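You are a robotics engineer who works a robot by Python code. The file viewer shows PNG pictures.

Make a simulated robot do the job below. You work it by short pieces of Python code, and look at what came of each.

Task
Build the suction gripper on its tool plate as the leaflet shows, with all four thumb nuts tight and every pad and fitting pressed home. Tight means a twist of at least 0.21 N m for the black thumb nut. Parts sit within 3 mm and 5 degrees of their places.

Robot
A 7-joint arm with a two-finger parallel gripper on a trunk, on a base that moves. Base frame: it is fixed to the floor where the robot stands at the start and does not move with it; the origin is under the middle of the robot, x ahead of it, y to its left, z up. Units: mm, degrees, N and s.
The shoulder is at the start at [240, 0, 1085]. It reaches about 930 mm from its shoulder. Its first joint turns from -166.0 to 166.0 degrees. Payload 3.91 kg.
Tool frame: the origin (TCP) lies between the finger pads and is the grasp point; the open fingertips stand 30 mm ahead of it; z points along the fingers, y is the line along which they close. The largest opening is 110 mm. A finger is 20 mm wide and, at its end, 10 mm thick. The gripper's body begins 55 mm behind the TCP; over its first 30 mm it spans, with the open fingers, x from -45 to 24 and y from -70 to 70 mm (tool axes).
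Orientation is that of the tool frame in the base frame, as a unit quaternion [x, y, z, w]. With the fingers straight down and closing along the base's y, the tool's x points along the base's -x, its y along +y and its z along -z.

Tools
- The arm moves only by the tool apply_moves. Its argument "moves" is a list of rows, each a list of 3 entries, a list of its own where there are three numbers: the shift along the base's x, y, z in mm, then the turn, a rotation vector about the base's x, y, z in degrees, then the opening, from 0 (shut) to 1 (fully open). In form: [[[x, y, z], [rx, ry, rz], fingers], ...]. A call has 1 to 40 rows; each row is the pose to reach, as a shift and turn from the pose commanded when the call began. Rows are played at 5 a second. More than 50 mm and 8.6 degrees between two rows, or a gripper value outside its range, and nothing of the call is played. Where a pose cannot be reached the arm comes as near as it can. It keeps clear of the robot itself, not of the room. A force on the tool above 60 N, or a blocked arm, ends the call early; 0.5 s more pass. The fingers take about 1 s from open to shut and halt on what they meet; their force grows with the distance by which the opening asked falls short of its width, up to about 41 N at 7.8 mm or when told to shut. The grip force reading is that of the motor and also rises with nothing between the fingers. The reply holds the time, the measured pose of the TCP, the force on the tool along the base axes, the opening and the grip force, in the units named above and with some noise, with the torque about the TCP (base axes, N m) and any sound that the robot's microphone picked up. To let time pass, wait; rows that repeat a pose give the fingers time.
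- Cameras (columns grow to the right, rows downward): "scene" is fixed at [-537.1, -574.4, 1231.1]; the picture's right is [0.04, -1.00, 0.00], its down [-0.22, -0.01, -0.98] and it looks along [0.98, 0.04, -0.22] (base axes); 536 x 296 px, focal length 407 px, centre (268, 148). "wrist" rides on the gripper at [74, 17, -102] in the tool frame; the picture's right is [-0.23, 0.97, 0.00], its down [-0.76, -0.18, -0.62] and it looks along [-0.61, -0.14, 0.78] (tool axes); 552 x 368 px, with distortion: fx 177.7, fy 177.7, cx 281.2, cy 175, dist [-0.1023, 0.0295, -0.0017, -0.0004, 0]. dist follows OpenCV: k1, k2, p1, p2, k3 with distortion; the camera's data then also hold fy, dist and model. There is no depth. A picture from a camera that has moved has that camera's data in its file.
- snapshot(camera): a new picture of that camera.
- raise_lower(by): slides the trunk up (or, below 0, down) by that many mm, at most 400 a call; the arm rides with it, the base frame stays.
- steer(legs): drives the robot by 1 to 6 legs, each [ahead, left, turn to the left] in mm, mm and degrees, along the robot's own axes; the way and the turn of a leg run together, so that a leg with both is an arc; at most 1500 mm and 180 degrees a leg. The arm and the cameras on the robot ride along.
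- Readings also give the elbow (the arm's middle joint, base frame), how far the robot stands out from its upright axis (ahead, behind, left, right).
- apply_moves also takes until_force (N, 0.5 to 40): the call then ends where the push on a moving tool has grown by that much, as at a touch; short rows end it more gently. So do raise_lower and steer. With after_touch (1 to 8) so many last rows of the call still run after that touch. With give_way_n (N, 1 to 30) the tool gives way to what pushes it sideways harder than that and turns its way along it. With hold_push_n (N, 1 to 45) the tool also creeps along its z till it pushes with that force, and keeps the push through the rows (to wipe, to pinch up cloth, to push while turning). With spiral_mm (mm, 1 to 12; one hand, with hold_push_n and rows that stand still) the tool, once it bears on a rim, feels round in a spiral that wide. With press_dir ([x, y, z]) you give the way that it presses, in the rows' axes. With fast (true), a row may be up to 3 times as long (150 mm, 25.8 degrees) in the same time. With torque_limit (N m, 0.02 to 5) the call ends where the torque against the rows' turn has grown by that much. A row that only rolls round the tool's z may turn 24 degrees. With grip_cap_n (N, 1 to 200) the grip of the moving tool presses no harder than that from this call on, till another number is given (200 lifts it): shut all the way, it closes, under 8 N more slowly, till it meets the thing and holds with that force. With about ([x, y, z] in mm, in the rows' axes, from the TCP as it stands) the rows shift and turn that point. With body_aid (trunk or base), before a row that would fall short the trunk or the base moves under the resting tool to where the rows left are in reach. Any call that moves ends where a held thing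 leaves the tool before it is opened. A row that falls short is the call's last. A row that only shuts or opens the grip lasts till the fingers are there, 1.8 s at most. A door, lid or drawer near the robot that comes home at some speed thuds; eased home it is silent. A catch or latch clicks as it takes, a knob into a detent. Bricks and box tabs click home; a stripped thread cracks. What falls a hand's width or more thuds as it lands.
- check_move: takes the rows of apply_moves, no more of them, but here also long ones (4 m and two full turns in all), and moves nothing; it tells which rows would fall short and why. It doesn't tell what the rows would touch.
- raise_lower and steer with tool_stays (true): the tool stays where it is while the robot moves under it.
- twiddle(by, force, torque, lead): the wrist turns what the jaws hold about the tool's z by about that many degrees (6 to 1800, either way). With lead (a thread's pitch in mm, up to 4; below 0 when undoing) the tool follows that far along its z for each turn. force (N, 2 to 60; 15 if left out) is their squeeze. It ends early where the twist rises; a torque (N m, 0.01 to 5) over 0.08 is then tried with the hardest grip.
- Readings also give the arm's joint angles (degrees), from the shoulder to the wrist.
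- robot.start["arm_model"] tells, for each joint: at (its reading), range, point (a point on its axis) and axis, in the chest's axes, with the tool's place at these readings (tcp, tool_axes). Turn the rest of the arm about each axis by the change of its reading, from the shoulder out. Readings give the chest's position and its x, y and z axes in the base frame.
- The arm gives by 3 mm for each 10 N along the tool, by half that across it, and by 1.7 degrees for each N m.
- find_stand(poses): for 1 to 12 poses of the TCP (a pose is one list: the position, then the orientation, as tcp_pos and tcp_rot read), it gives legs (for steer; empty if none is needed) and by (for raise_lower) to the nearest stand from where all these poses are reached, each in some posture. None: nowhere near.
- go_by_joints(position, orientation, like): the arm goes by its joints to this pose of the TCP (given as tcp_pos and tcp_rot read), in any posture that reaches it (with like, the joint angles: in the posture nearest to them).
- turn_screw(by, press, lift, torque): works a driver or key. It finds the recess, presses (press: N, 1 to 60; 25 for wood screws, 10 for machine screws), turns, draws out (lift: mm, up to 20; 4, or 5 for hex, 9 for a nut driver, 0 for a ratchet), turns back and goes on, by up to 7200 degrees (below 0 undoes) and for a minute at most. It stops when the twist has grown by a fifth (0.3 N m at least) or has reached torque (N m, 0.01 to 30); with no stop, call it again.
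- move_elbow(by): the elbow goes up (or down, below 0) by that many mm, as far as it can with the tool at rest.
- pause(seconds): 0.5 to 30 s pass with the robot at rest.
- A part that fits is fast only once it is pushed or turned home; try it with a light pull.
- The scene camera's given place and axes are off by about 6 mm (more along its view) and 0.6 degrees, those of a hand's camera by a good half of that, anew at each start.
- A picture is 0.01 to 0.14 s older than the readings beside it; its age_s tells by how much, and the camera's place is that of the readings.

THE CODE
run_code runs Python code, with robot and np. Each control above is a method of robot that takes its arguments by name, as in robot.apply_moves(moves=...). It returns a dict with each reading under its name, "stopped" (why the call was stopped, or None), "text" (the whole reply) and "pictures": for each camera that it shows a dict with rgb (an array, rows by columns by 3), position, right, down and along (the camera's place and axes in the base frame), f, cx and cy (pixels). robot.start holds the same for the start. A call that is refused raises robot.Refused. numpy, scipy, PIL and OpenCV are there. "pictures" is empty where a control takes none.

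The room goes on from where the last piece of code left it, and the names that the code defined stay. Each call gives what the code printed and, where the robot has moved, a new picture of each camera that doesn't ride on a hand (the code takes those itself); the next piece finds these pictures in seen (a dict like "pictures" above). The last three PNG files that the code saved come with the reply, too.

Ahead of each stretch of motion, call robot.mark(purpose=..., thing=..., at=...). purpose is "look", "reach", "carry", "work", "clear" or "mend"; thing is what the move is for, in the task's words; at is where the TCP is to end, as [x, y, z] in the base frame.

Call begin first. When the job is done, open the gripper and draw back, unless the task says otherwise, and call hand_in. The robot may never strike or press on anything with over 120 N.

Request:
begin()

```text
The code runs in /workdir/runs/start0.
time: 0.0
tcp_pos: [75.8, -323.4, 1180.3]
tcp_rot: [-0.001, 1.0, 0.001, 0.0]
force: [0.4, -0.5, -0.2]
torque: [0.0, 0.02, 0.01]
grip_width: 109.9
grasp_force: 0.1
joint angles: [53.3, 113.9, 57.3, 110.0, 54.5, 109.0, 3.5]
elbow: [406.3, -271.5, 1248.7]
trunk travel left (down, up): [-600.0, 82.0]
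robot x, y, heading: [0.5, 0.6, 0.1]
stands out: [476.0, 340.0, 340.0, 394.0]
chest position: [139.2, -1.0, 1084.6]
chest axes: [[1.0, 0.0, 0.0], [0.0, 1.0, 0.0], [0.0, 0.0, 1.0]]
at 0 s; pictures: scene
```

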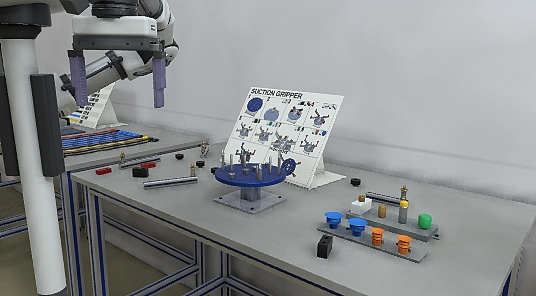

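```python
import json, os
from PIL import Image
print({k:v for k,v in robot.start.items() if k not in('pictures','text')})
s=robot.snapshot(camera='scene'); w=robot.snapshot(camera='wrist')
print(s.keys()); 
for r in (s,w):
  for k,p in r['pictures'].items():
    print(k,{a:b for a,b in p.items() if a!='rgb'})
Image.fromarray(s['pictures']['scene']['rgb']).resize((1608,888),Image.LANCZOS).save('s.png')
Image.fromarray(w['pictures']['wrist']['rgb']).resize((1104,736),Image.LANCZOS).save('w.png')
print(os.getcwd(),os.listdir('.'))
```

```text
{'stopped': None, 'time': 0.0, 'tcp_pos': [75.8, -323.4, 1180.3], 'tcp_rot': [-0.001, 1.0, 0.001, 0.0], 'force': [0.4, -0.5, -0.2], 'torque': [0.0, 0.02, 0.01], 'grip_width': 109.9, 'grasp_force': 0.1, 'joint angles': [53.3, 113.9, 57.3, 110.0, 54.5, 109.0, 3.5], 'elbow': [406.3, -271.5, 1248.7], 'trunk travel left (down, up)': [-600.0, 82.0], 'robot x, y, heading': [0.5, 0.6, 0.1], 'stands out': [476.0, 340.0, 340.0, 394.0], 'chest position': [139.2, -1.0, 1084.6], 'chest axes': [[1.0, 0.0, 0.0], [0.0, 1.0, 0.0], [0.0, 0.0, 1.0]], 'arm_model': {'at': [53.28, 113.9, 57.34, 109.99, 54.47, 108.98, 3.47], 'range': [[-164.0, 164.0], [-66.0, 124.0], [-147.0, 147.0], [2.0, 147.0], [-164.0, 164.0], [-115.0, 115.0], [-172.0, 172.0]], 'point': [[100.0, 0.0, 100.0], [100.0, 0.0, 0.0], [159.0, -79.1, 43.8], [268.4, -275.4, 163.3], [168.0, -310.3, 220.1], [-63.0, -324.5, 299.7], [-63.0, -324.5, 229.7]], 'axis': [[0.0, 0.0, -1.0], [-0.8016, -0.5979, 0.0], [0.5466, -0.7328, 0.4052], [-0.2286, -0.5961, -0.7697], [-0.9439, -0.0579, 0.3252], [0.0611, -0.9981, -0.0001], [0.0, 0.0001, -1.0]], 'slides': [False, False, False, False, False, False, False], 'tcp': [-63.0, -324.5, 94.7], 'tool_axes': [[-1.0, -0.0006, 0.0], [-0.0006, 1.0, 0.0001], [0.0, 0.0001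, -1.0]]}}
dict_keys(['stopped', 'text', 'taken', 'pictures'])
scene {'position': array([-537.1, -574.4, 1231.1]), 'right': array([ 0.0408, -0.9992,  0.    ]), 'down': array([-0.2172, -0.0089, -0.9761]), 'along': array([ 0.9753,  0.0398, -0.2174]), 'f': 406.6, 'cx': 268.0, 'cy': 148.0, 'age_s': 0.095}
wrist {'position': array([   2.6, -307.2, 1281.1]), 'right': array([2.263e-01, 9.741e-01, 1.000e-04]), 'down': array([ 0.7613, -0.177 ,  0.6238]), 'along': array([ 0.6076, -0.1411, -0.7816]), 'f': 177.7, 'cx': 281.2, 'cy': 175.0, 'fy': 177.7, 'dist': array([-0.1023,  0.0295, -0.0017, -0.0004,  0.    ]), 'model': 'radial', 'age_s': 0.054}
/workdir/runs/start0 ['now.json', '.link', '.new', '.mark', 's.png', 'w.png', '.shown', 'printed.txt', 'pics']
at 0 s; pictures: s.png, w.png
```

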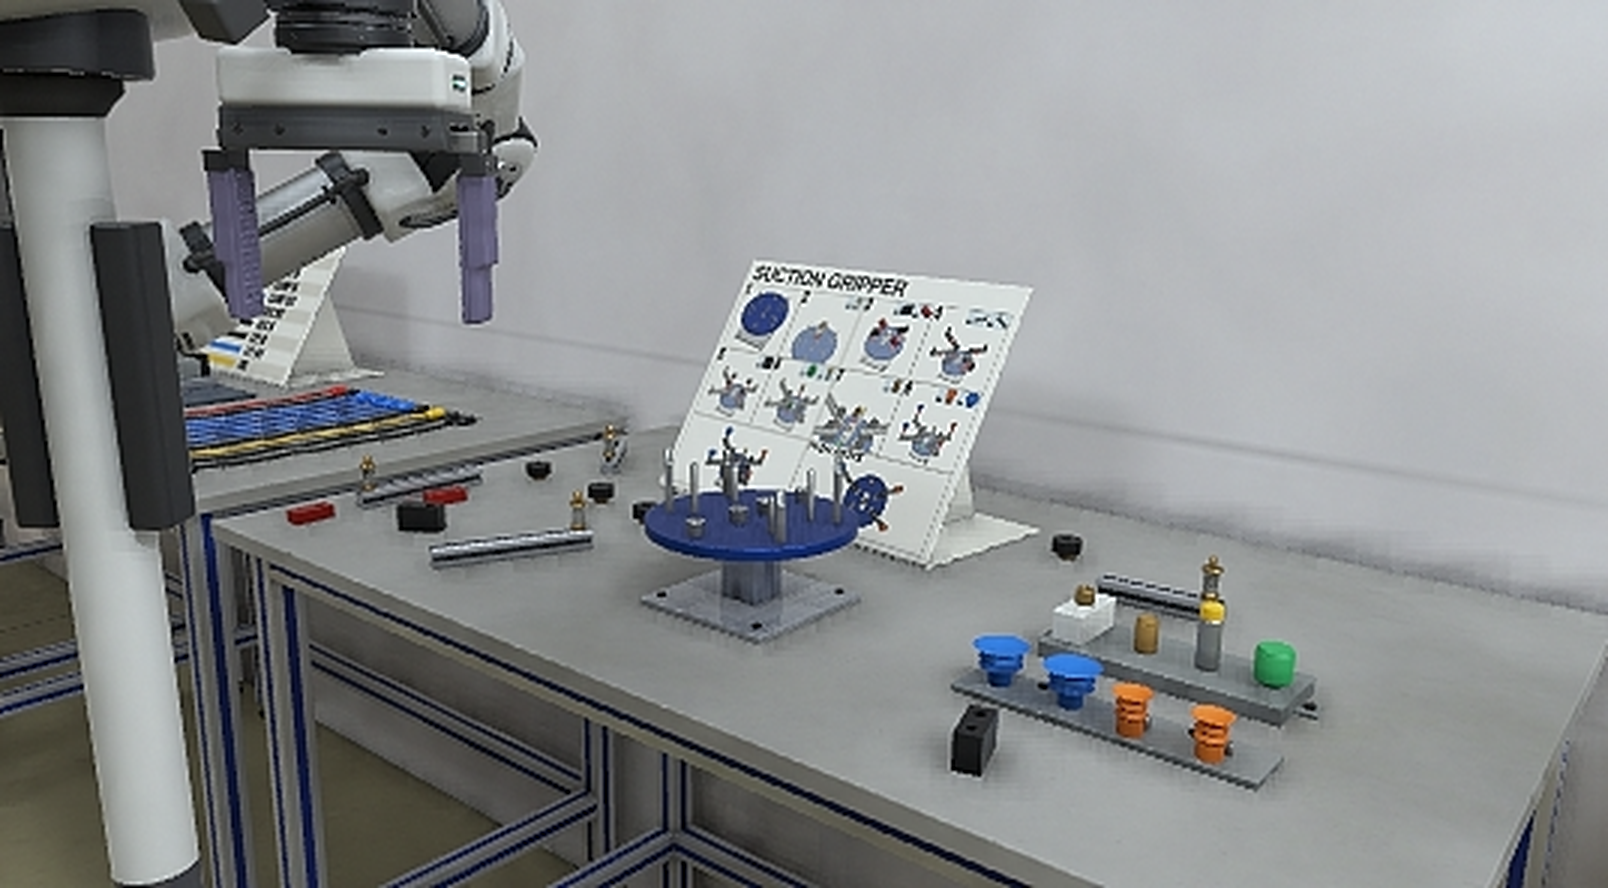

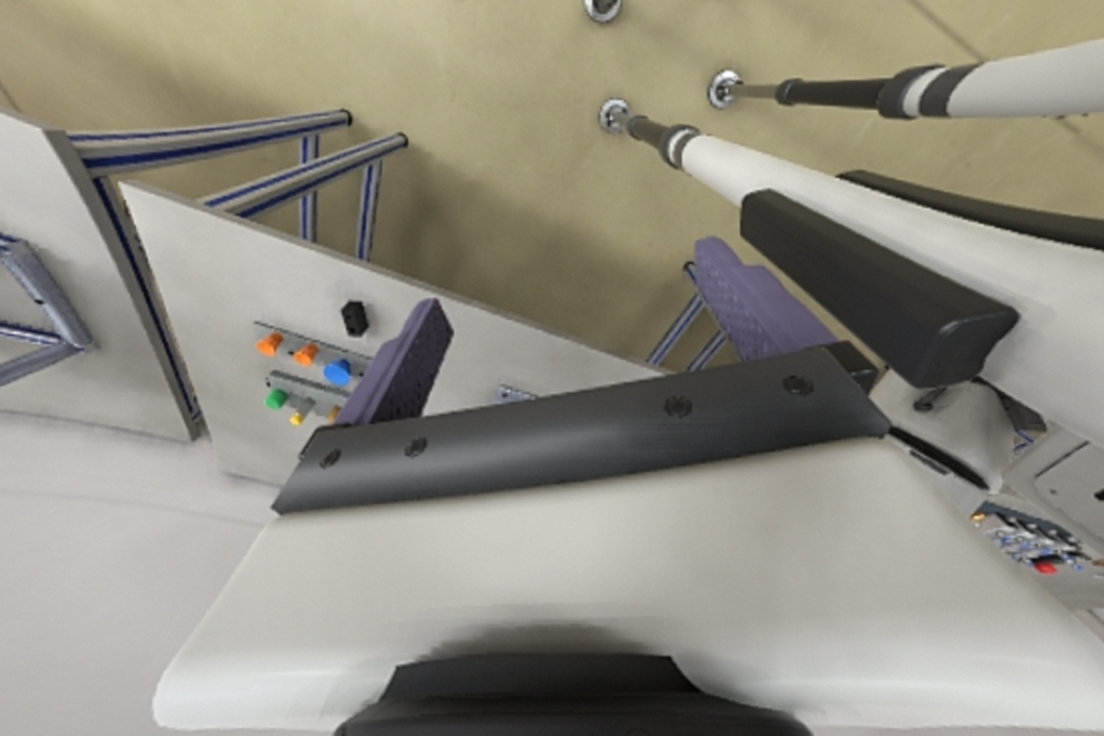

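```python
import cv2
from scipy.spatial.transform import Rotation as Rot
np.set_printoptions(precision=2,suppress=True,linewidth=160)
def snap(cam,n=1):
    ps=[robot.snapshot(camera=cam)['pictures'][cam] for i in range(n)]
    p=dict(ps[-1]); p['rgb']=np.mean([q['rgb'].astype(float) for q in ps],0).round().astype(np.uint8)
    for k in ('position','right','down','along'): p[k]=np.mean([q[k] for q in ps],0)
    return p
def Kd(p):
    return np.array([[p['f'],0,p['cx']],[0,p.get('fy',p['f']),p['cy']],[0,0,1.]]), np.array(p.get('dist',np.zeros(5)),float)
def Rc(p): return np.array([p['right'],p['down'],p['along']],float)
def ray(p,u,v):
    K,d=Kd(p)
    x=cv2.undistortPointsIter(np.array([[[u,v]]],float),K,d,None,None,(3,100,1e-9))[0,0]
    r=Rc(p).T@np.array([x[0],x[1],1.]); return r/np.linalg.norm(r)
def onz(p,u,v,z):
    r=ray(p,u,v); o=np.array(p['position']); return o+r*(z-o[2])/r[2]
def proj(p,X):
    X=np.atleast_2d(np.array(X,float)); K,d=Kd(p)
    c=(X-p['position'])@Rc(p).T
    return cv2.projectPoints(c,np.zeros(3),np.zeros(3),K,d)[0][:,0]
def tri(obs):
    A=np.zeros((3,3));b=np.zeros(3)
    for p,u,v in obs:
        r=ray(p,u,v);M=np.eye(3)-np.outer(r,r);A+=M;b+=M@p['position']
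    X=np.linalg.solve(A,b)
    return X,[ (proj(p,X)[0]-[u,v]).round(1) for p,u,v in obs]
def crop(p,x0,y0,x1,y1,s,name,grid=10):
    im=p['rgb'][y0:y1,x0:x1]
    im=cv2.resize(im,None,fx=s,fy=s,interpolation=cv2.INTER_CUBIC).copy()
    if grid:
        for x in range((x0//grid+1)*grid,x1,grid):
            X=int((x-x0+.5)*s); cv2.line(im,(X,0),(X,8),(255,0,0),1); cv2.putText(im,str(x),(X-10,20),0,.35,(255,0,0),1)
        for y in range((y0//grid+1)*grid,y1,grid):
            Y=int((y-y0+.5)*s); cv2.line(im,(0,Y),(8,Y),(255,0,0),1); cv2.putText(im,str(y),(10,Y+4),0,.35,(255,0,0),1)
    Image.fromarray(im).save(name)
S0=snap('scene',12); W0=snap('wrist',8)
crop(S0,205,75,355,220,8,'a.png')
crop(S0,300,165,450,275,8,'b.png')
crop(W0,100,120,290,230,7,'c.png')
```

```text
at 0 s; pictures: a.png, b.png, c.png
```

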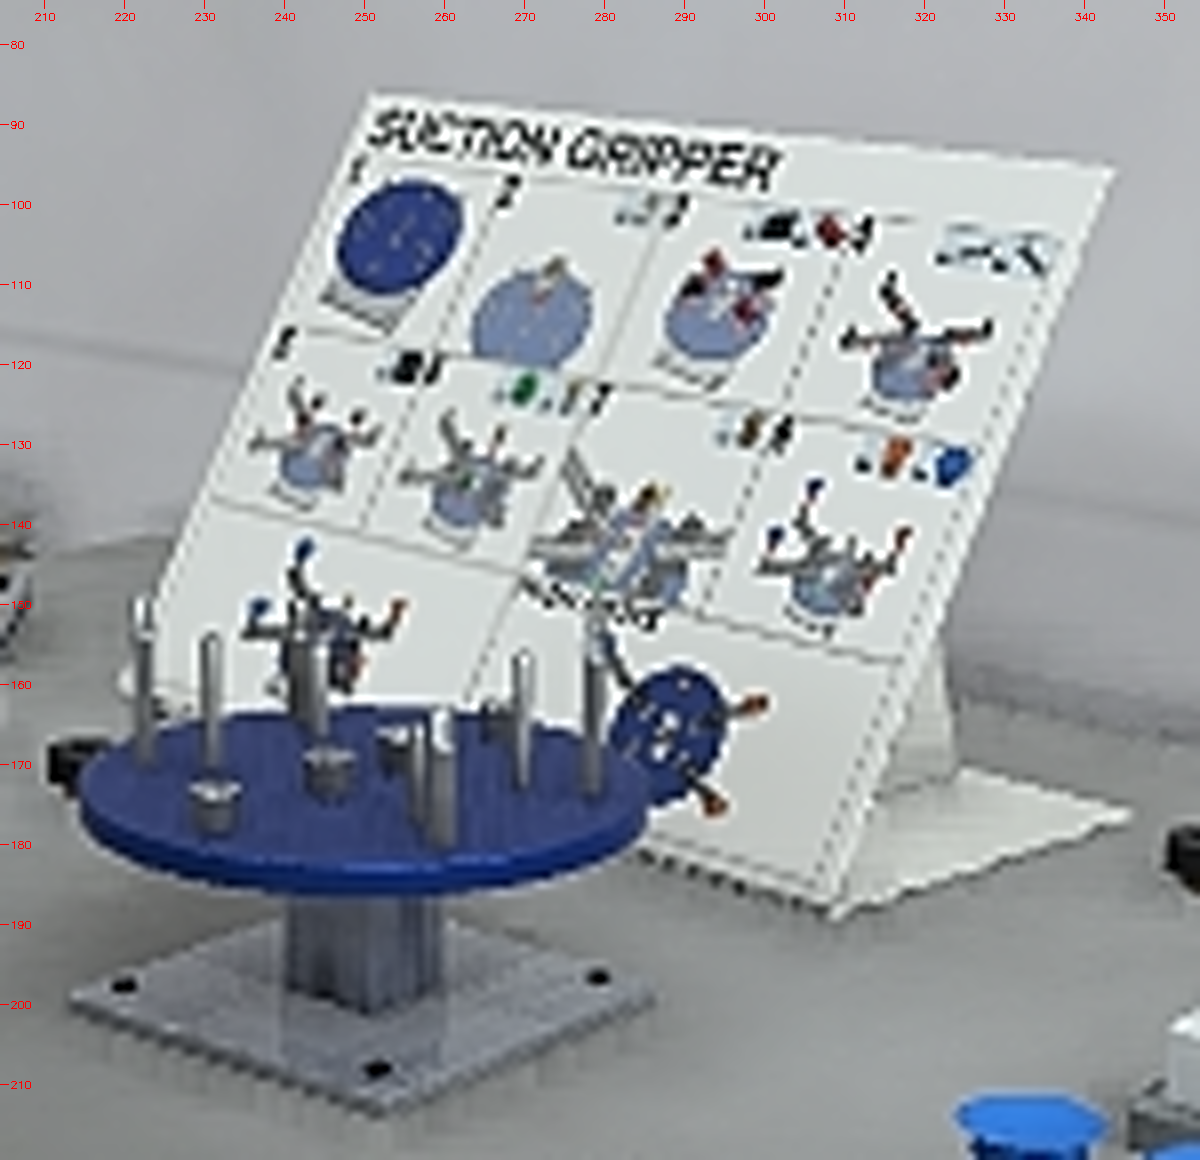

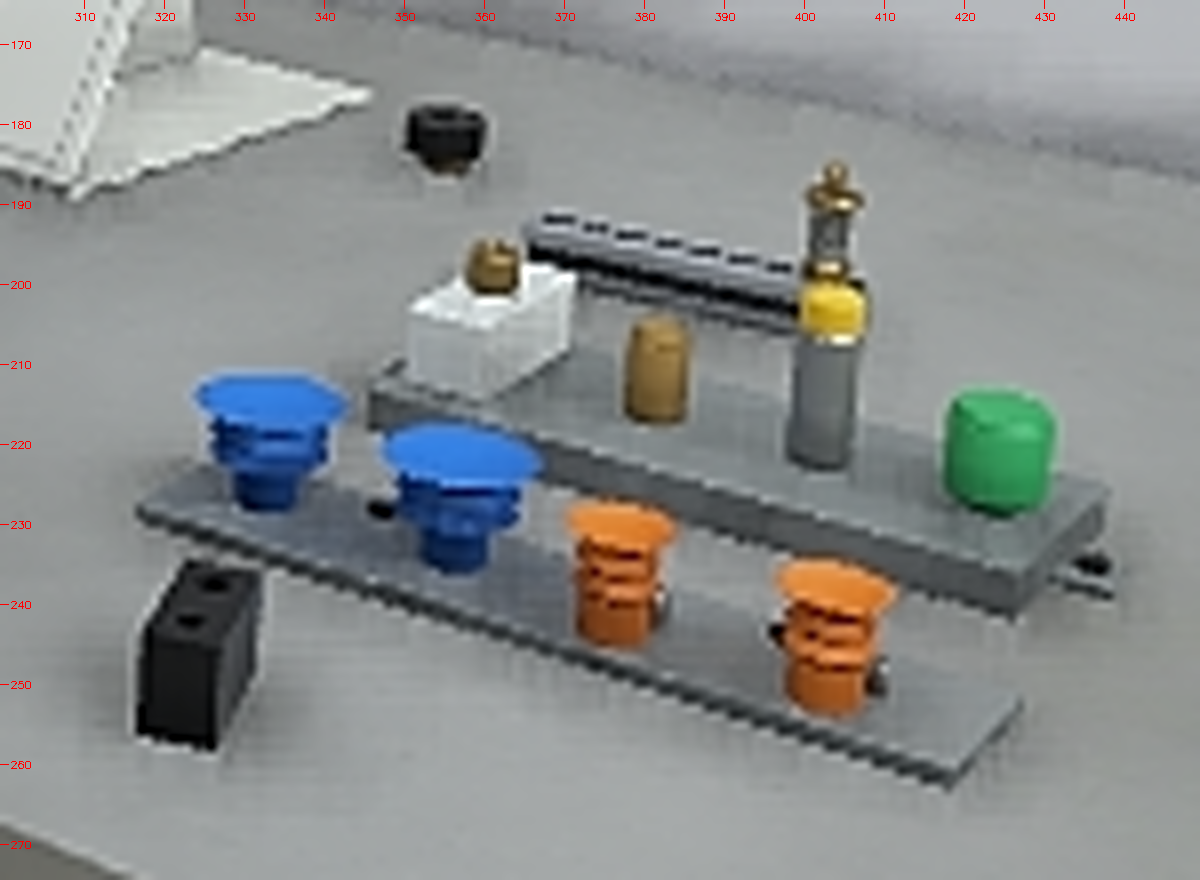

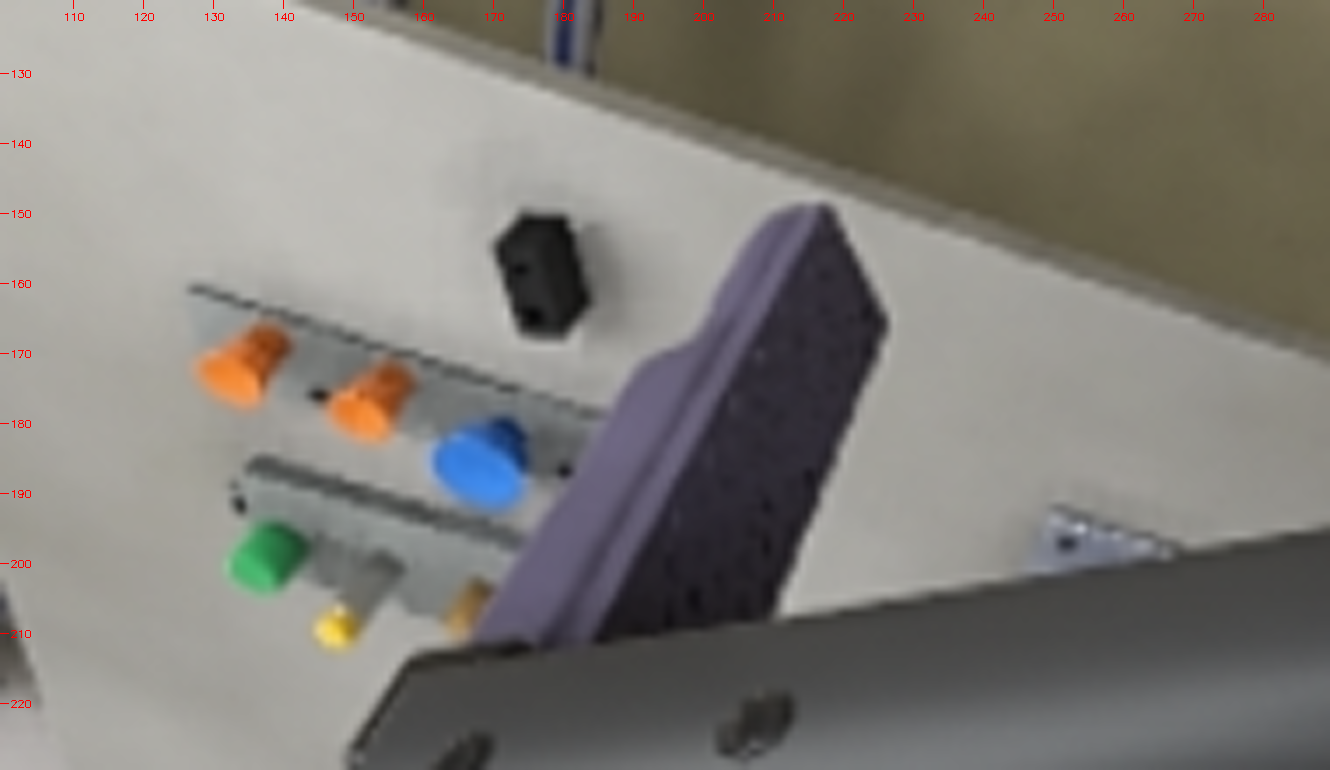

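```python
for n,a,b in [('rack corner',(418,261.5),(127,161)),('screw',(251.6,208.2),(252,197)),('green',(424.5,216),(137,200.5)),('yellow',(403.5,201),(147.5,210)),('orange',(403.8,237),(132,173.7)),('blue',(357,221),(167.5,187)),('blk',(323,242),(173.7,158))]:
    print(n,tri([(S0,*a),(W0,*b)]))
crop(S0,60,125,230,205,8,'a.png')
```

```text
rack corner (array([ 171.45, -827.5 ,  858.89]), [array([ 0.4, -0.5]), array([ 0.3, -0.3])])
screw (array([ 388.13, -495.86,  874.35]), [array([-0.4,  0.4]), array([-0.3,  0.3])])
green (array([ 301.73, -878.04,  895.36]), [array([-0.3,  0.6]), array([-0.3,  0.3])])
yellow (array([ 330.05, -839.69,  919.11]), [array([-0.2,  0.4]), array([-0.2,  0.2])])
orange (array([ 199.92, -806.07,  893.67]), [array([ 0., -0.]), array([ 0., -0.])])
blue (array([ 270.65, -728.32,  895.02]), [array([-0.2,  0.2]), array([-0.2,  0.2])])
blk (array([ 184.98, -650.06,  887.41]), [array([ 0.1, -0. ]), array([ 0., -0.])])
at 0 s; pictures: a.png
```

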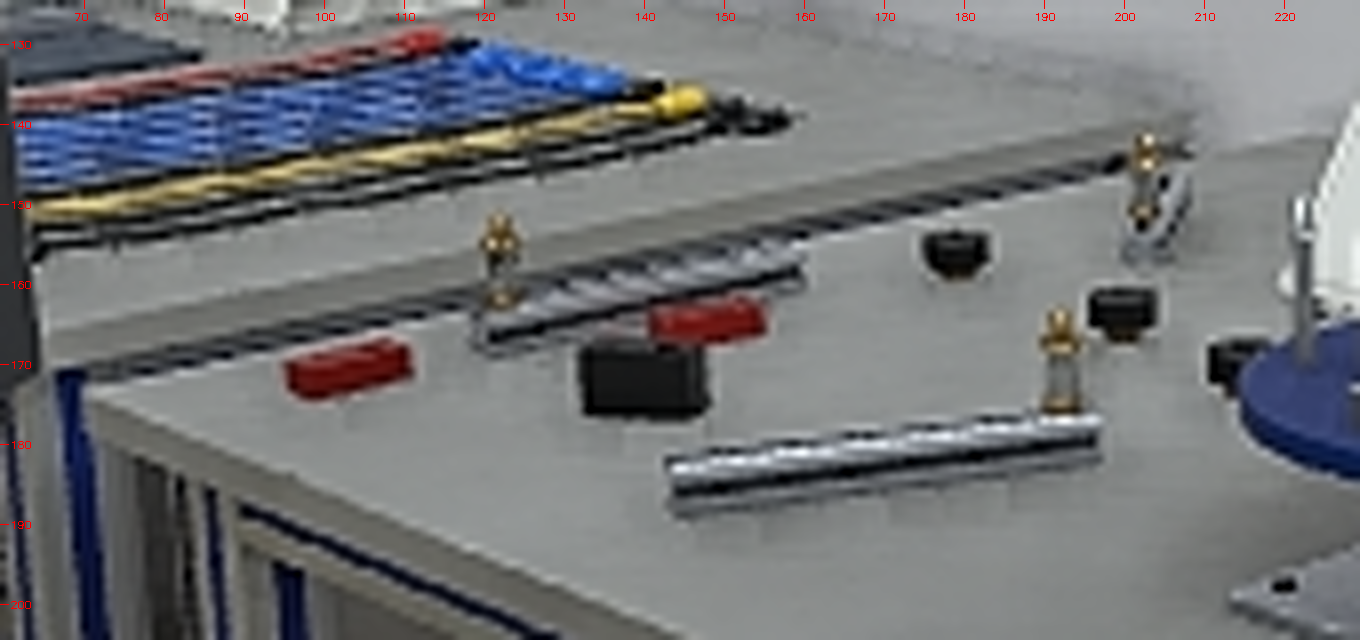

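```python
Z=860
for n,a,z in [('corner near-left',(70.5,173.5),0),('front edge',(366,295),0),('right back',(535,203),0),('right',(497,295),0),('back left',(225,141),0),
 ('red1',(103,173),0),('red2',(148,166),0),('blk1',(140,175),0),('blk2',(324,254),0),('arm1 a',(144,188),0),('arm1 b',(196,183),0),('arm2a',(120,168),0),('arm2b',(159,160),0),('arm3',(202,157),0),('arm3b',(207,150),0),('arm4a',(366,199),0),('arm4b',(406,207),0),
 ('nut1',(179,158),0),('nut2',(199.5,166),0),('nut3',(214,173),0),('nut4',(355.5,185),0),
 ('baseL',(213.5,200),0),('baseN',(252,213.5),0),('baseR',(286,200),0),('leafR',(309,189),0),('leafL',(220,160),0),('white',(361,212),15)]:
    print(n,onz(S0,*a,Z+z))
def topview(p,z,x0,x1,y0,y1,s):
    # image: right=-y, up=+x
    xs=np.arange(x1,x0,-1/s); ys=np.arange(y1,y0,-1/s)
    X,Y=np.meshgrid(xs,ys,indexing='ij')
    P=np.stack([X.ravel(),Y.ravel(),np.full(X.size,z)],1)
    c=(P-p['position'])@Rc(p).T
    K,d=Kd(p); x=c[:,0]/c[:,2]; y=c[:,1]/c[:,2]; r2=x*x+y*y
    f=1+d[0]*r2+d[1]*r2*r2+d[4]*r2**3
    u=K[0,0]*(x*f+2*d[2]*x*y+d[3]*(r2+2*x*x))+K[0,2]; v=K[1,1]*(y*f+d[2]*(r2+2*y*y)+2*d[3]*x*y)+K[1,2]
    u[c[:,2]<0]=-99
    return cv2.remap(p['rgb'],u.reshape(X.shape).astype('f4'),v.reshape(X.shape).astype('f4'),cv2.INTER_CUBIC)
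Image.fromarray(topview(S0,860,-100,1400,-1300,300,0.7)).save('a.png')
```

```text
corner near-left [717.4  124.32 860.  ]
front edge [  52.85 -707.31  860.  ]
right back [  495.92 -1230.23   860.  ]
right [  61.4  -916.79  860.  ]
back left [1266.13 -305.    860.  ]
red1 [727.55  20.52 860.  ]
red2 [820.85 -98.37 860.  ]
blk1 [ 709.51 -109.22  860.  ]
blk2 [ 189.81 -653.15  860.  ]
arm1 a [ 577.64 -167.52  860.  ]
arm1 b [ 631.74 -308.51  860.  ]
arm2a [790.86 -10.83 860.  ]
arm2b [ 906.79 -111.07  860.  ]
arm3 [ 959.48 -261.08  860.  ]
arm3b [1079.75 -257.65  860.  ]
arm4a [ 508.92 -795.15  860.  ]
arm4b [ 452.7  -885.12  860.  ]
nut1 [ 940.23 -177.34  860.  ]
nut2 [ 828.21 -278.58  860.  ]
nut3 [ 742.45 -344.38  860.  ]
nut4 [ 631.51 -787.73  860.  ]
baseL [ 484.41 -387.25  860.  ]
baseN [ 392.73 -497.45  860.  ]
baseR [ 492.3  -580.44  860.  ]
leafR [ 587.99 -647.08  860.  ]
leafL [ 916.01 -337.01  860.  ]
white [ 375.07 -756.89  875.  ]
at 0 s; pictures: a.png
```

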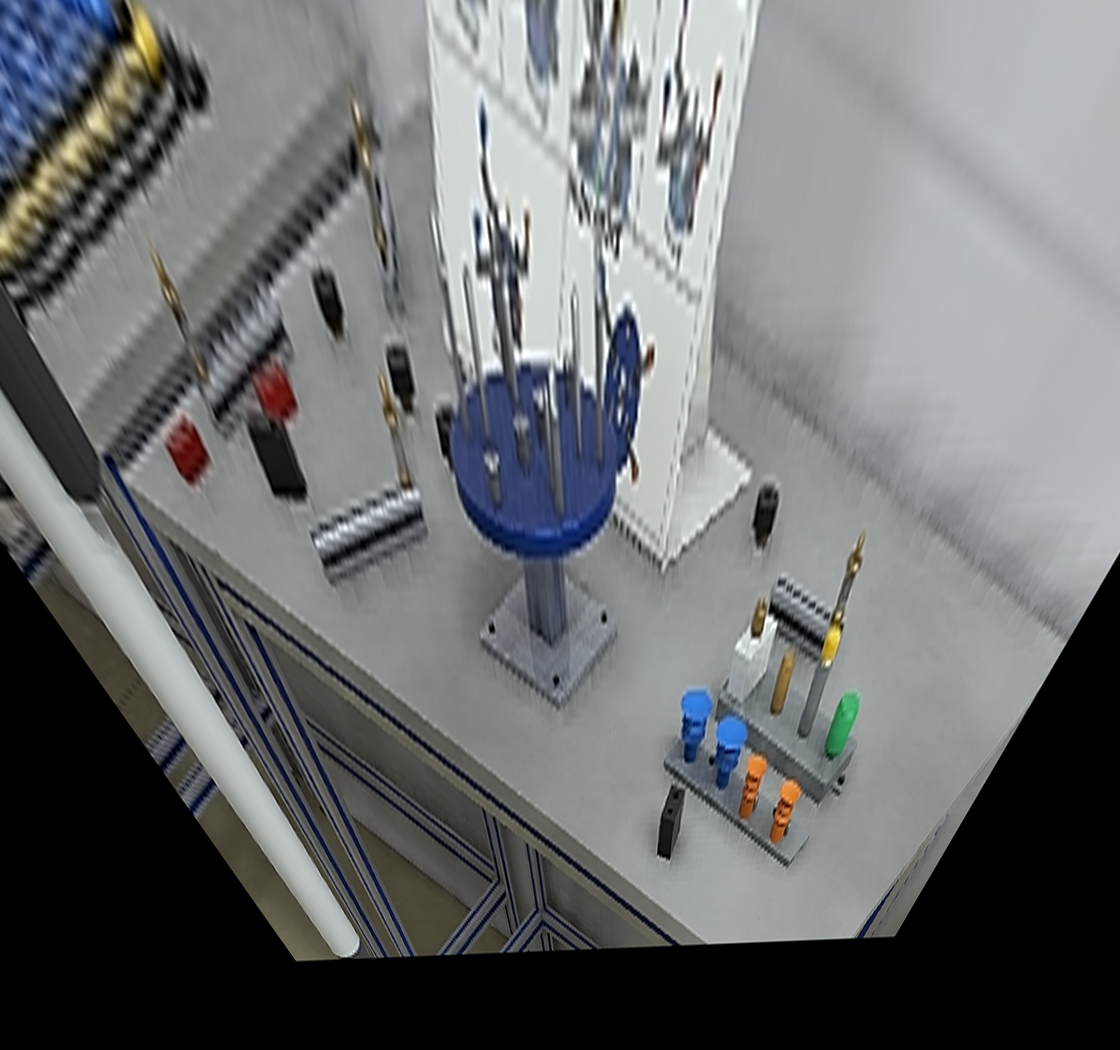

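```python
for a in [(308,57),(362,44),(301,2),(174,58),(202,70),(345,133)]: print(a,onz(W0,*a,0))
for a in [(60,91),(120,110),(320,181),(95,220),(110,236),(32,67)]: print(a,onz(W0,*a,860))
crop(W0,260,0,552,368,3,'a.png',20)
crop(S0,0,0,200,296,4,'b.png',20)
Image.fromarray(topview(W0,860,-500,900,-1500,300,0.6)).save('c.png')
print(robot.start['text'])
```

```text
(308, 57) [ 125.44 -164.73    0.  ]
(362, 44) [122.92 167.59   0.  ]
(301, 2) [-143.56 -162.43    0.  ]
(174, 58) [ -74.81 -984.66    0.  ]
(202, 70) [  35.17 -841.64    0.  ]
(345, 133) [700.4   47.16   0.  ]
(60, 91) [ -31.11 -831.64  860.  ]
(120, 110) [  37.9  -728.06  860.  ]
(320, 181) [ 380.96 -270.25  860.  ]
(95, 220) [  391.68 -1212.41   860.  ]
(110, 236) [  508.1  -1253.65   860.  ]
(32, 67) [ -75.49 -834.64  860.  ]
time: 0.0
tcp_pos: [75.8, -323.4, 1180.3]
tcp_rot: [-0.001, 1.0, 0.001, 0.0]
force: [0.4, -0.5, -0.2]
torque: [0.0, 0.02, 0.01]
grip_width: 109.9
grasp_force: 0.1
joint angles: [53.3, 113.9, 57.3, 110.0, 54.5, 109.0, 3.5]
elbow: [406.3, -271.5, 1248.7]
trunk travel left (down, up): [-600.0, 82.0]
robot x, y, heading: [0.5, 0.6, 0.1]
stands out: [476.0, 340.0, 340.0, 394.0]
chest position: [139.2, -1.0, 1084.6]
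chest axes: [[1.0, 0.0, 0.0], [0.0, 1.0, 0.0], [0.0, 0.0, 1.0]]
at 0 s; pictures: a.png, b.png, c.png
```

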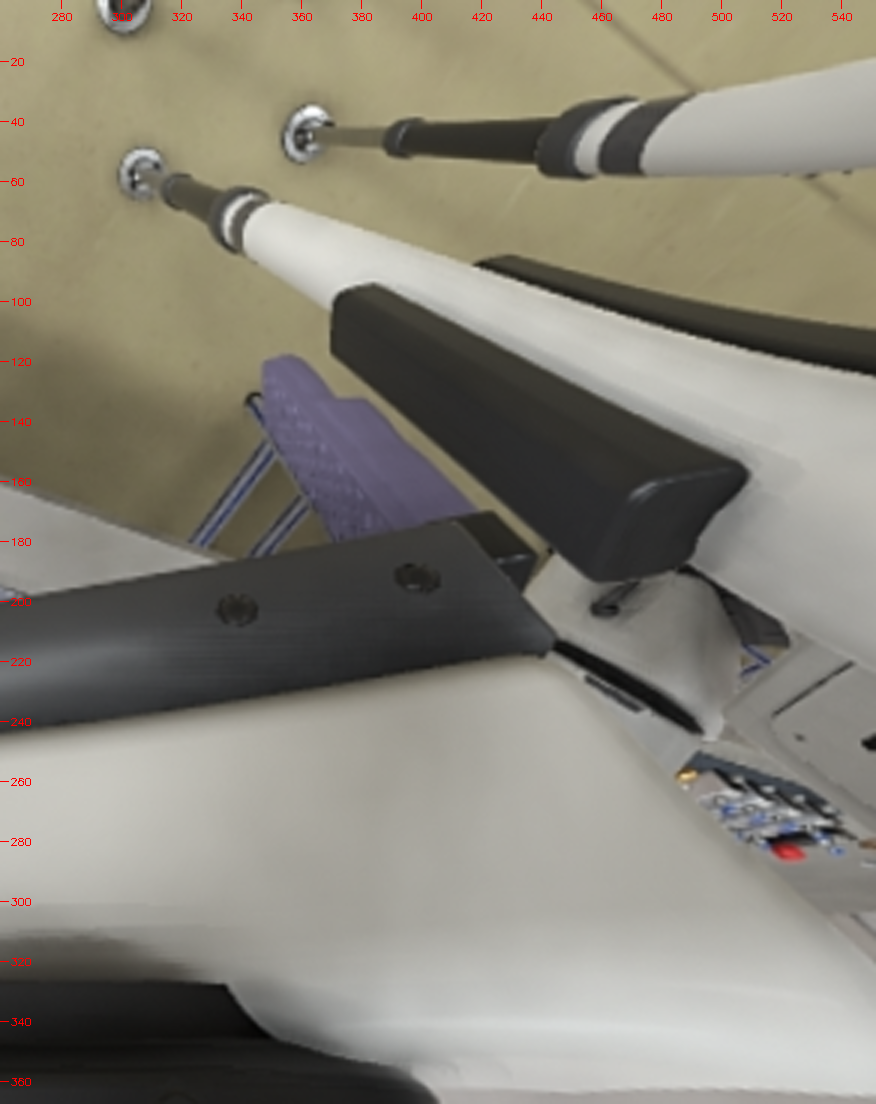

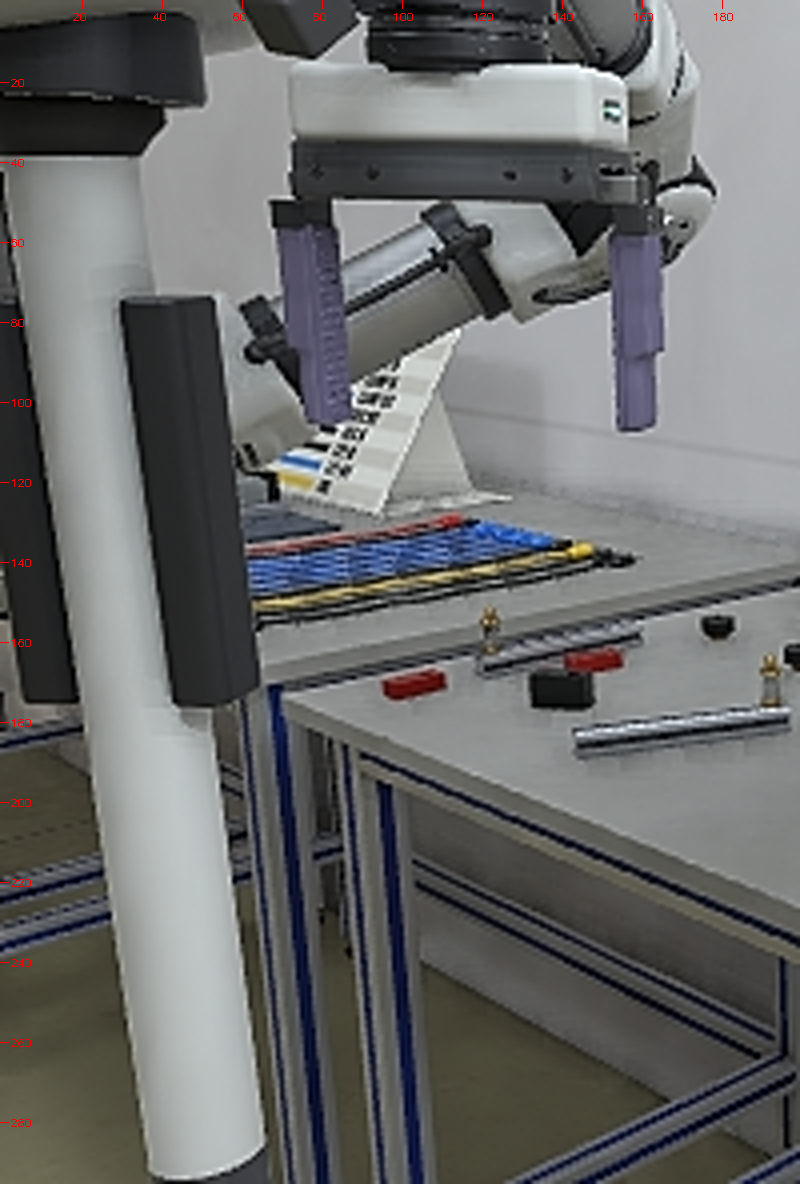

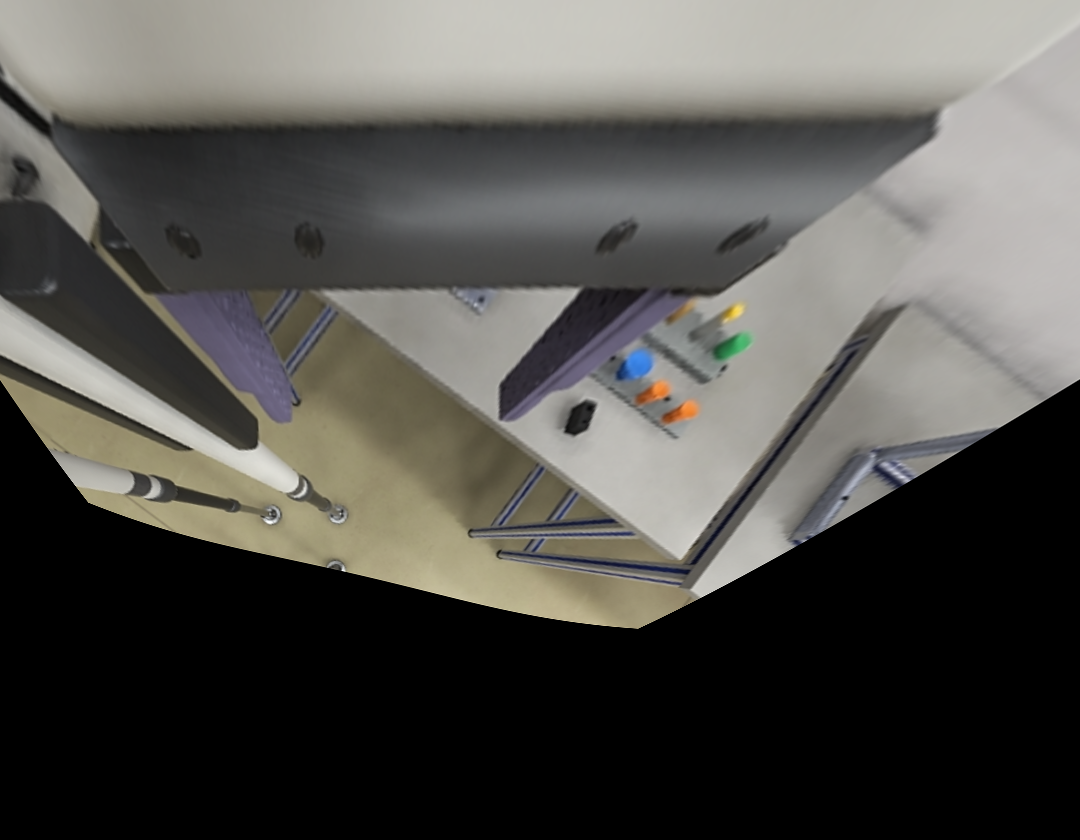

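```python
from scipy.optimize import least_squares
pts=np.array([(309,189),(344,95.5),(250.7,86),(219,160)])
def leaf(q):
    x,y,a,tilt,w,h=q
    t=np.array([-np.sin(a),np.cos(a),0]); n=np.array([np.cos(a),np.sin(a),0]); up=n*np.sin(tilt)+np.array([0,0,np.cos(tilt)])
    o=np.array([x,y,862]); return np.array([o,o+up*h,o+up*h+t*w,o+t*w])
r=least_squares(lambda q:(proj(S0,leaf(q))-pts).ravel(),[588,-647,-.7,.5,400,300]); print(r.x,np.degrees(r.x[2:4]),r.fun); LEAF=leaf(r.x); print(LEAF)
AM=robot.start['arm_model']
def fk(q,allp=False):
    R=np.eye(3);t=np.zeros(3);P=[]
    for i in range(7):
        p=np.array(AM['point'][i]);a=np.array(AM['axis'][i]);a=a/np.linalg.norm(a)
        P.append(R@p+t)
        Ri=Rot.from_rotvec(a*np.radians(q[i]-AM['at'][i])).as_matrix()
        t=R@(p-Ri@p)+t;R=R@Ri
    X=R@np.array(AM['tcp'])+t; Rt=R@np.array(AM['tool_axes']).T
    return (X,Rt,np.array(P)) if allp else (X,Rt)
print(fk(np.zeros(7),True))
HD=np.radians(-38.6); N=np.array([np.cos(HD),np.sin(HD),0]); T=np.array([-np.sin(HD),np.cos(HD),0]); UP=np.array([0,0,1.])
def nt(X): X=np.array(X,float); return np.stack([X@N,X@T,X@UP],-1)
def xy(n,t,z): return N*n+T*t+UP*z
print(nt(LEAF))
```

```text
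[ 582.69 -645.23   -0.81    0.52  447.65  299.52] [-46.43  29.51] [-0.51 -0.08  0.57 -0.65 -0.59  0.85  0.53  0.08]
[[ 582.69 -645.23  862.  ]
 [ 684.39 -752.14 1122.65]
 [1008.73 -443.61 1122.65]
 [ 907.03 -336.7   862.  ]]
(array([ 100.04,   -0.09, -925.03]), array([[-1.,  0., -0.],
       [ 0.,  1.,  0.],
       [ 0.,  0., -1.]]), array([[ 100.  ,    0.  ,  100.  ],
       [ 100.  ,    0.  ,    0.  ],
       [ 100.06,    0.  , -107.96],
       [ 135.31,   -0.03, -360.04],
       [ 100.09,   -0.06, -475.29],
       [ 100.06,   -0.09, -720.03],
       [ 100.05,   -0.09, -790.03]]))
[[ 857.93 -140.74  862.  ]
 [1004.11 -160.84 1122.65]
 [1065.1   282.63 1122.65]
 [ 918.92  302.74  862.  ]]
at 0 s; pictures: none, as the robot has not moved
```

```python
print(w['text'],w['taken'])
ps=[robot.snapshot(camera='wrist')['pictures']['wrist'] for i in range(6)]
print(np.array([p['position'] for p in ps]))
d=xy(120,30,0); h=HD/2
v=Rot.from_rotvec([0,0,-h]).apply(d)/(np.sin(h)/h)
print(v)
robot.mark(purpose='look',thing='leaflet',at=[-30,-350,1255])
r=robot.steer(legs=[[float(v[0]),float(v[1]),-38.6]]); print(r['text'])
r=robot.raise_lower(by=70); print(r['text'])
```

```text
taken 
[[   2.6 -307.2 1281.1]
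 [   2.6 -307.2 1281.1]
 [   2.6 -307.2 1281.1]
 [   2.6 -307.2 1281.1]
 [   2.6 -307.2 1281.1]
 [   2.6 -307.2 1281.1]]
[125.53 -11.57   0.  ]
time: 2.4
tcp_pos: [-24.4, -355.2, 1179.3]
tcp_rot: [0.325, 0.946, 0.0, 0.0]
force: [0.3, -0.5, -0.5]
torque: [-0.04, 0.0, 0.01]
grip_width: 109.9
grasp_force: 0.1
joint angles: [53.3, 113.9, 57.3, 110.0, 54.5, 109.0, 3.5]
elbow: [264.6, -519.7, 1249.2]
trunk travel left (down, up): [-600.0, 82.0]
robot x, y, heading: [109.7, -52.1, -38.1]
stands out: [476.0, 340.0, 340.0, 394.0]
chest position: [224.5, -136.7, 1084.1]
chest axes: [[0.789, -0.6144, -0.0001], [0.6144, 0.789, -0.0001], [0.0001, 0.0, 1.0]]
time: 3.8
tcp_pos: [-24.1, -355.4, 1248.6]
tcp_rot: [0.325, 0.946, 0.0, 0.0]
force: [-0.3, 1.0, 0.4]
torque: [0.02, 0.02, 0.02]
grip_width: 109.9
grasp_force: 0.0
joint angles: [53.2, 113.8, 57.4, 110.1, 54.5, 108.9, 3.5]
elbow: [266.9, -520.0, 1319.7]
trunk travel left (down, up): [-670.0, 12.0]
robot x, y, heading: [109.9, -52.2, -38.1]
stands out: [476.0, 340.0, 340.0, 395.0]
chest position: [223.4, -137.1, 1156.2]
chest axes: [[0.7888, -0.6147, -0.0001], [0.6147, 0.7888, 0.0], [0.0001, -0.0001, 1.0]]
at 4 s; pictures: scene
```

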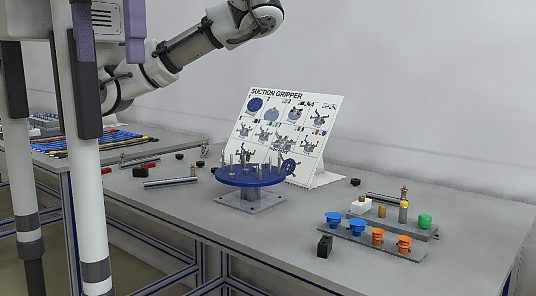

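```python
from scipy.spatial.transform import Slerp
from scipy.ndimage import gaussian_filter1d
ST={'r':r,'g':1.0}
def pose():
    r=ST['r']; return np.array(r['tcp_pos'],float),Rot.from_quat(r['tcp_rot'])
def down(yaw,pitch=0):
    # yaw: direction (deg, base) in which the camera looks, = -tool x ; pitch tips the fingers toward it
    return Rot.from_euler('z',yaw,degrees=True)*Rot.from_euler('y',-pitch,degrees=True)*Rot.from_quat([0,1,0,0])
def yawof(R): x=-R.apply([1,0,0]); return np.degrees(np.arctan2(x[1],x[0]))
def plan(wps,v=40,w=7.5,blend=25,start=None,g0=None):
    p0,R0=start or pose(); P=[p0];Rs=[R0];G=[ST['g'] if g0 is None else g0]
    for wp in wps:
        P.append(np.array(wp[0],float)); Rs.append(wp[1] if len(wp)>1 and wp[1] is not None else Rs[-1]); G.append(wp[2] if len(wp)>2 and wp[2] is not None else G[-1])
    L=[0]
    for i in range(1,len(P)): L.append(L[-1]+max(np.linalg.norm(P[i]-P[i-1])/v,np.degrees((Rs[i]*Rs[i-1].inv()).magnitude())/w,1e-3))
    L=np.array(L); M=600; s=np.linspace(0,L[-1],M)
    PP=np.stack([np.interp(s,L,np.array(P)[:,k]) for k in range(3)],1)
    if blend and len(P)>2:
        sg=blend/v/L[-1]*M/2; k=min(int(4*sg)+1,M-1)
        E=np.concatenate([2*PP[0]-PP[k:0:-1],PP,2*PP[-1]-PP[-2:-k-2:-1]]); PP=gaussian_filter1d(E,sg,axis=0,mode='nearest')[k:k+M]
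    sl=Slerp(L,Rot.concatenate(Rs))
    n=int(np.ceil(L[-1]))+(2 if L[-1]>1.5 else 0)
    sp=np.ones(n)
    if n>3: sp[0]=.5; sp[-1]=.35; sp[-2]=.75
    u=np.cumsum(sp)/sp.sum()*L[-1]; u[-1]=L[-1]
    rows=[]
    for x in u:
        p=np.array([np.interp(x,s,PP[:,k]) for k in range(3)]); R=sl(min(x,L[-1]))
        rows.append([(p-p0).round(2).tolist(),np.degrees((R*R0.inv()).as_rotvec()).round(3).tolist(),float(np.clip(np.interp(x,L,G),0,1))])
    return rows
def show(r):
    p=np.array(r['tcp_pos']);R=Rot.from_quat(r['tcp_rot'])
    print('t',r['time'],'tcp',p,'yaw %.1f'%yawof(R),'z',R.apply([0,0,1]).round(3).tolist(),'F',r['force'],'T',r['torque'],'w',r['grip_width'],r['grasp_force'],'\n   q',r['joint angles'],'elb',r['elbow'],'STOP' if r['stopped'] else '',r['stopped'] or '')
    known=('time','tcp_','force:','torque:','grip_w','grasp_f','joint a','elbow:','trunk t','robot x','stands','chest')
    for l in r['text'].split('\n'):
        if l and not l.startswith(known): print('   >',l)
def run(rows,**k):
    r=robot.apply_moves(moves=rows,**k); ST['r']=r; ST['g']=rows[-1][2]; show(r); return r
def go(wps,v=40,w=7.5,blend=25,**k): return run(plan(wps,v,w,blend),**k)
def chk(wps,**k):
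    rows=plan(wps,**k); c=robot.check_move(moves=rows); print(len(rows),c['text']); return c
def mark(p,t,at): robot.mark(purpose=p,thing=t,at=[float(x) for x in at])
Y0=-38.6
chk([(xy(400,-340,1230),),(xy(570,-280,1170),down(Y0))])
chk([(xy(400,-340,1230),),(xy(570,-280,1170),down(Y0)),(xy(640,150,1170),down(Y0)),(xy(830,60,1120),down(-46,35))])
```

```text
12 every row is in reach
29 every row is in reach
at 4 s; pictures: scene
```

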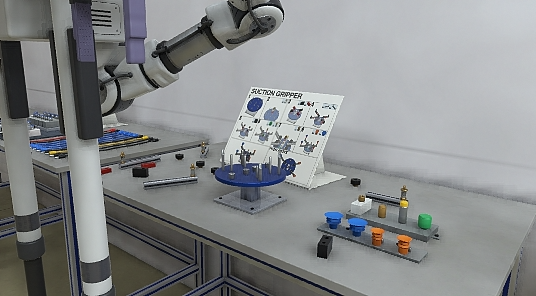

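```python
PICS={}
def pic(name,n=6,s=2.5,save=True):
    p=snap('wrist',n); p['tcp']=pose()[0]; p['R']=pose()[1]; PICS[name]=p
    if save: Image.fromarray(cv2.resize(p['rgb'],None,fx=s,fy=s,interpolation=cv2.INTER_CUBIC)).save('w.png')
    return p
mark('look','leaflet',xy(620,-280,1130))
go([(xy(400,-340,1230),),(xy(620,-280,1130),down(Y0,5))])
pic('o1');
```

```text
t 7.0 tcp [ 309.4 -604.1 1132.6] yaw -38.7 z [0.065, -0.055, -0.996] F [0.6, 0.3, -1.1] T [-0.01, 0.03, 0.03] w 109.9 0.2 
   q [-9.0, 104.9, 69.8, 117.6, 71.8, 102.0, 68.4] elb [589.9, -395.1, 1259.9]  
   > joints allow a turn about the tool's z of: [100.0, -240.0]
at 7 s; pictures: scene, w.png
```

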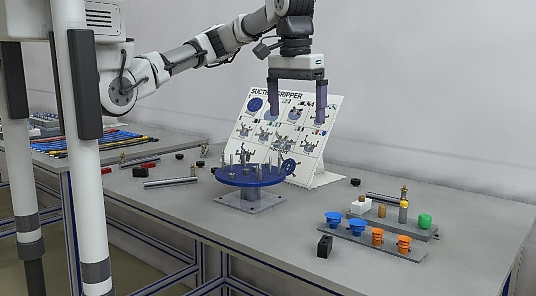

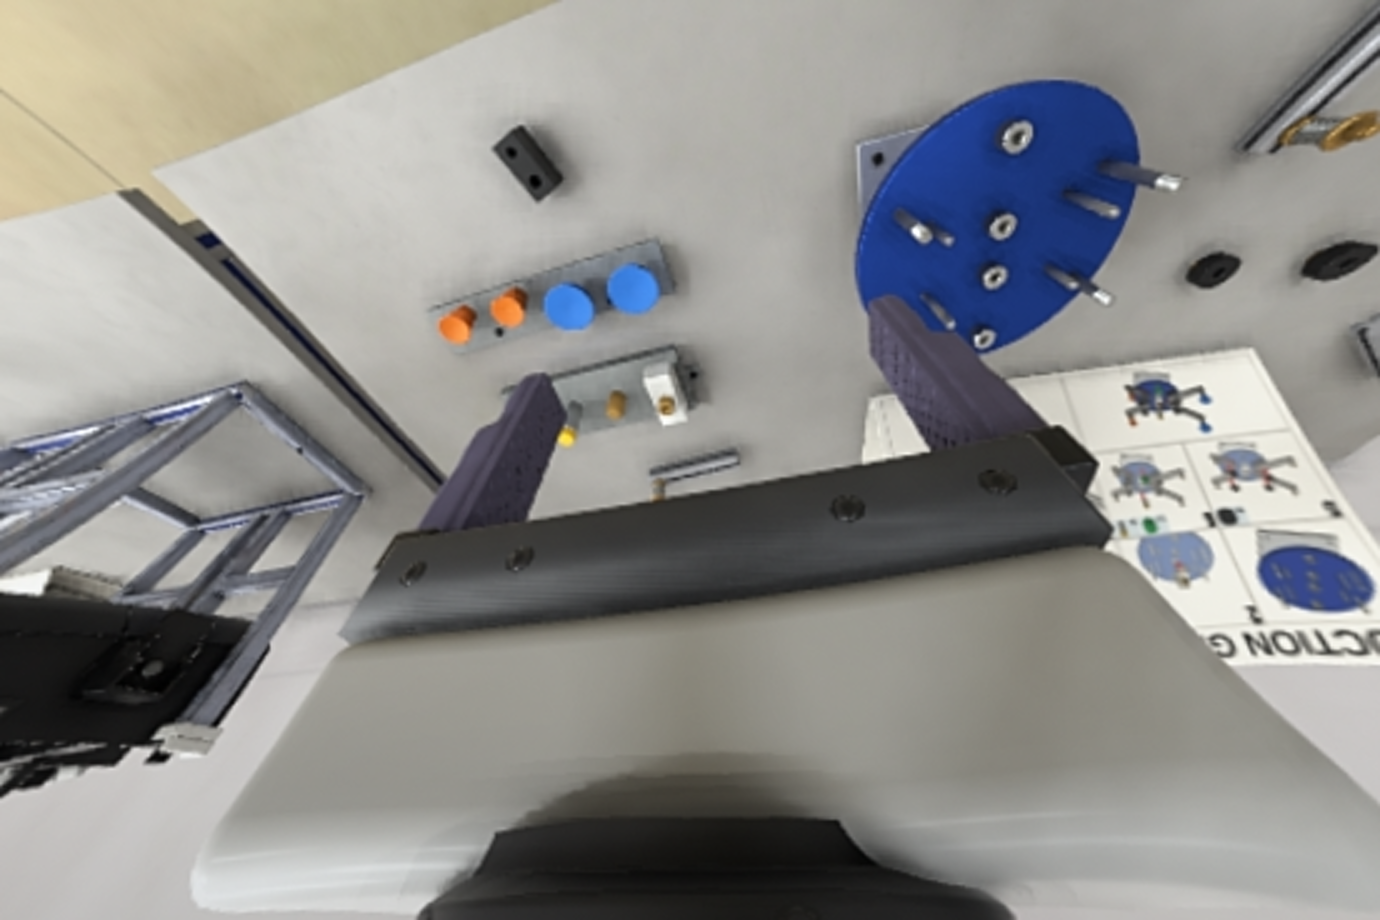

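```python
o1=PICS['o1']
def px(x,y,s=2.5): return ((x+.5)/s-.5,(y+.5)/s-.5)
for n,a,b in [('BL',(219,160),px(1254,349)),('BR',(309,189),px(868,398)),('screw',(251.6,208.2),px(878,158)),('rackc',(316.5,228.5),px(657,241)),('tblc',None,None)][:4]:
    X,e=tri([(S0,*a),(o1,*b)]); print(n,nt(X),e)
X,e=tri([(W0,252,197),(o1,*px(878,158))]); print(nt(X),e)
X,e=tri([(W0,127,161),(o1,*px(428,312))]); print(nt(X),e)
X,e=tri([(W0,60,91),(o1,*px(154,171))]); print(nt(X),e)
CAM=np.array([74,17,-102.])
Ln=np.cross(LEAF[1]-LEAF[0],LEAF[3]-LEAF[0]);Ln/=np.linalg.norm(Ln); print(nt(Ln))
def fakepic(p,R):
    q=dict(o1); R0=o1['R']; D=R*R0.inv()
    q['position']=p+D.apply(o1['position']-o1['tcp'])
    for k in('right','down','along'): q[k]=D.apply(o1[k])
    return q
def lp(a,b): # a mm from left, b mm from the bottom
    return LEAF[3]+(LEAF[0]-LEAF[3])/447.65*a+(LEAF[1]-LEAF[0])/299.52*b
for cam,pitch in [(lp(224,215)+Ln*260,38),(lp(224,160)+Ln*200,45)]:
    R=down(-46.4,pitch); p=cam-R.apply(CAM); q=fakepic(p,R)
    print(nt(p),nt(cam),'tipdist',(p+R.apply([-10,0,30])-LEAF[0])@Ln,proj(q,LEAF).round())
    chk([(p,R)])
```

```text
BL [876.71 249.37 876.72] [array([1.8, 0.7]), array([ 4.5, -1.3])]
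BR [ 852.69 -149.76  866.07] [array([ 1. , -0.4]), array([ 0.7, -1. ])]
screw [ 623.53 -143.42  871.47] [array([2. , 0.1]), array([ 2.1, -2.4])]
rackc [ 648.18 -316.62  861.83] [array([ 1.9, -0.6]), array([ 1.1, -2. ])]
[ 631.28 -140.96  854.04] [array([-0.1, -0.1]), array([ 0.3, -0. ])]
[ 661.27 -547.73  850.97] [array([-0.4,  0. ]), array([ 0.4, -0.2])]
[ 506.48 -686.75  843.72] [array([-0.4, -0. ]), array([ 0.3, -0.1])]
[-0.86  0.12  0.49]
[ 886.86   63.94 1142.37] [ 769.18   97.22 1177.19] tipdist 105.90136121212012 [[ 103.    0.]
 [ 180.  201.]
 [ 458.  151.]
 [ 564. -287.]]
13 every row is in reach
[ 915.06   60.07 1079.97] [ 794.07   93.8  1099.77] tipdist 50.356336982237 [[  -13.   -48.]
 [  170.   230.]
 [  488.   180.]
 [ 2040. -2210.]]
14 every row is in reach
at 7 s; pictures: scene
```

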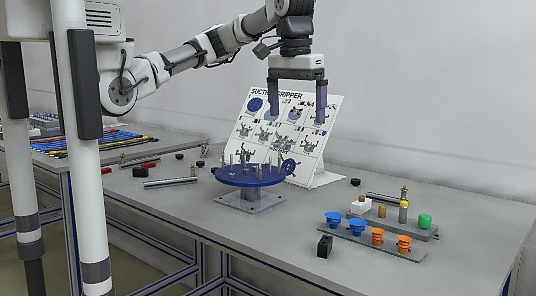

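```python
mark('look','leaflet',xy(720,-40,1125))
go([(xy(720,-40,1125),down(-42,12))])
pic('o2');
```

```text
t 9.2 tcp [ 537.7 -481.5 1123.3] yaw -41.6 z [0.158, -0.139, -0.978] F [0.0, -1.0, 0.7] T [0.0, -0.01, 0.0] w 109.9 0.0 
   q [-54.6, 101.9, 64.8, 130.5, 76.1, 97.6, 104.7] elb [645.8, -127.8, 1242.1]  
   > joints allow a turn about the tool's z of: [70.0, -280.0]
at 9 s; pictures: scene, w.png
```

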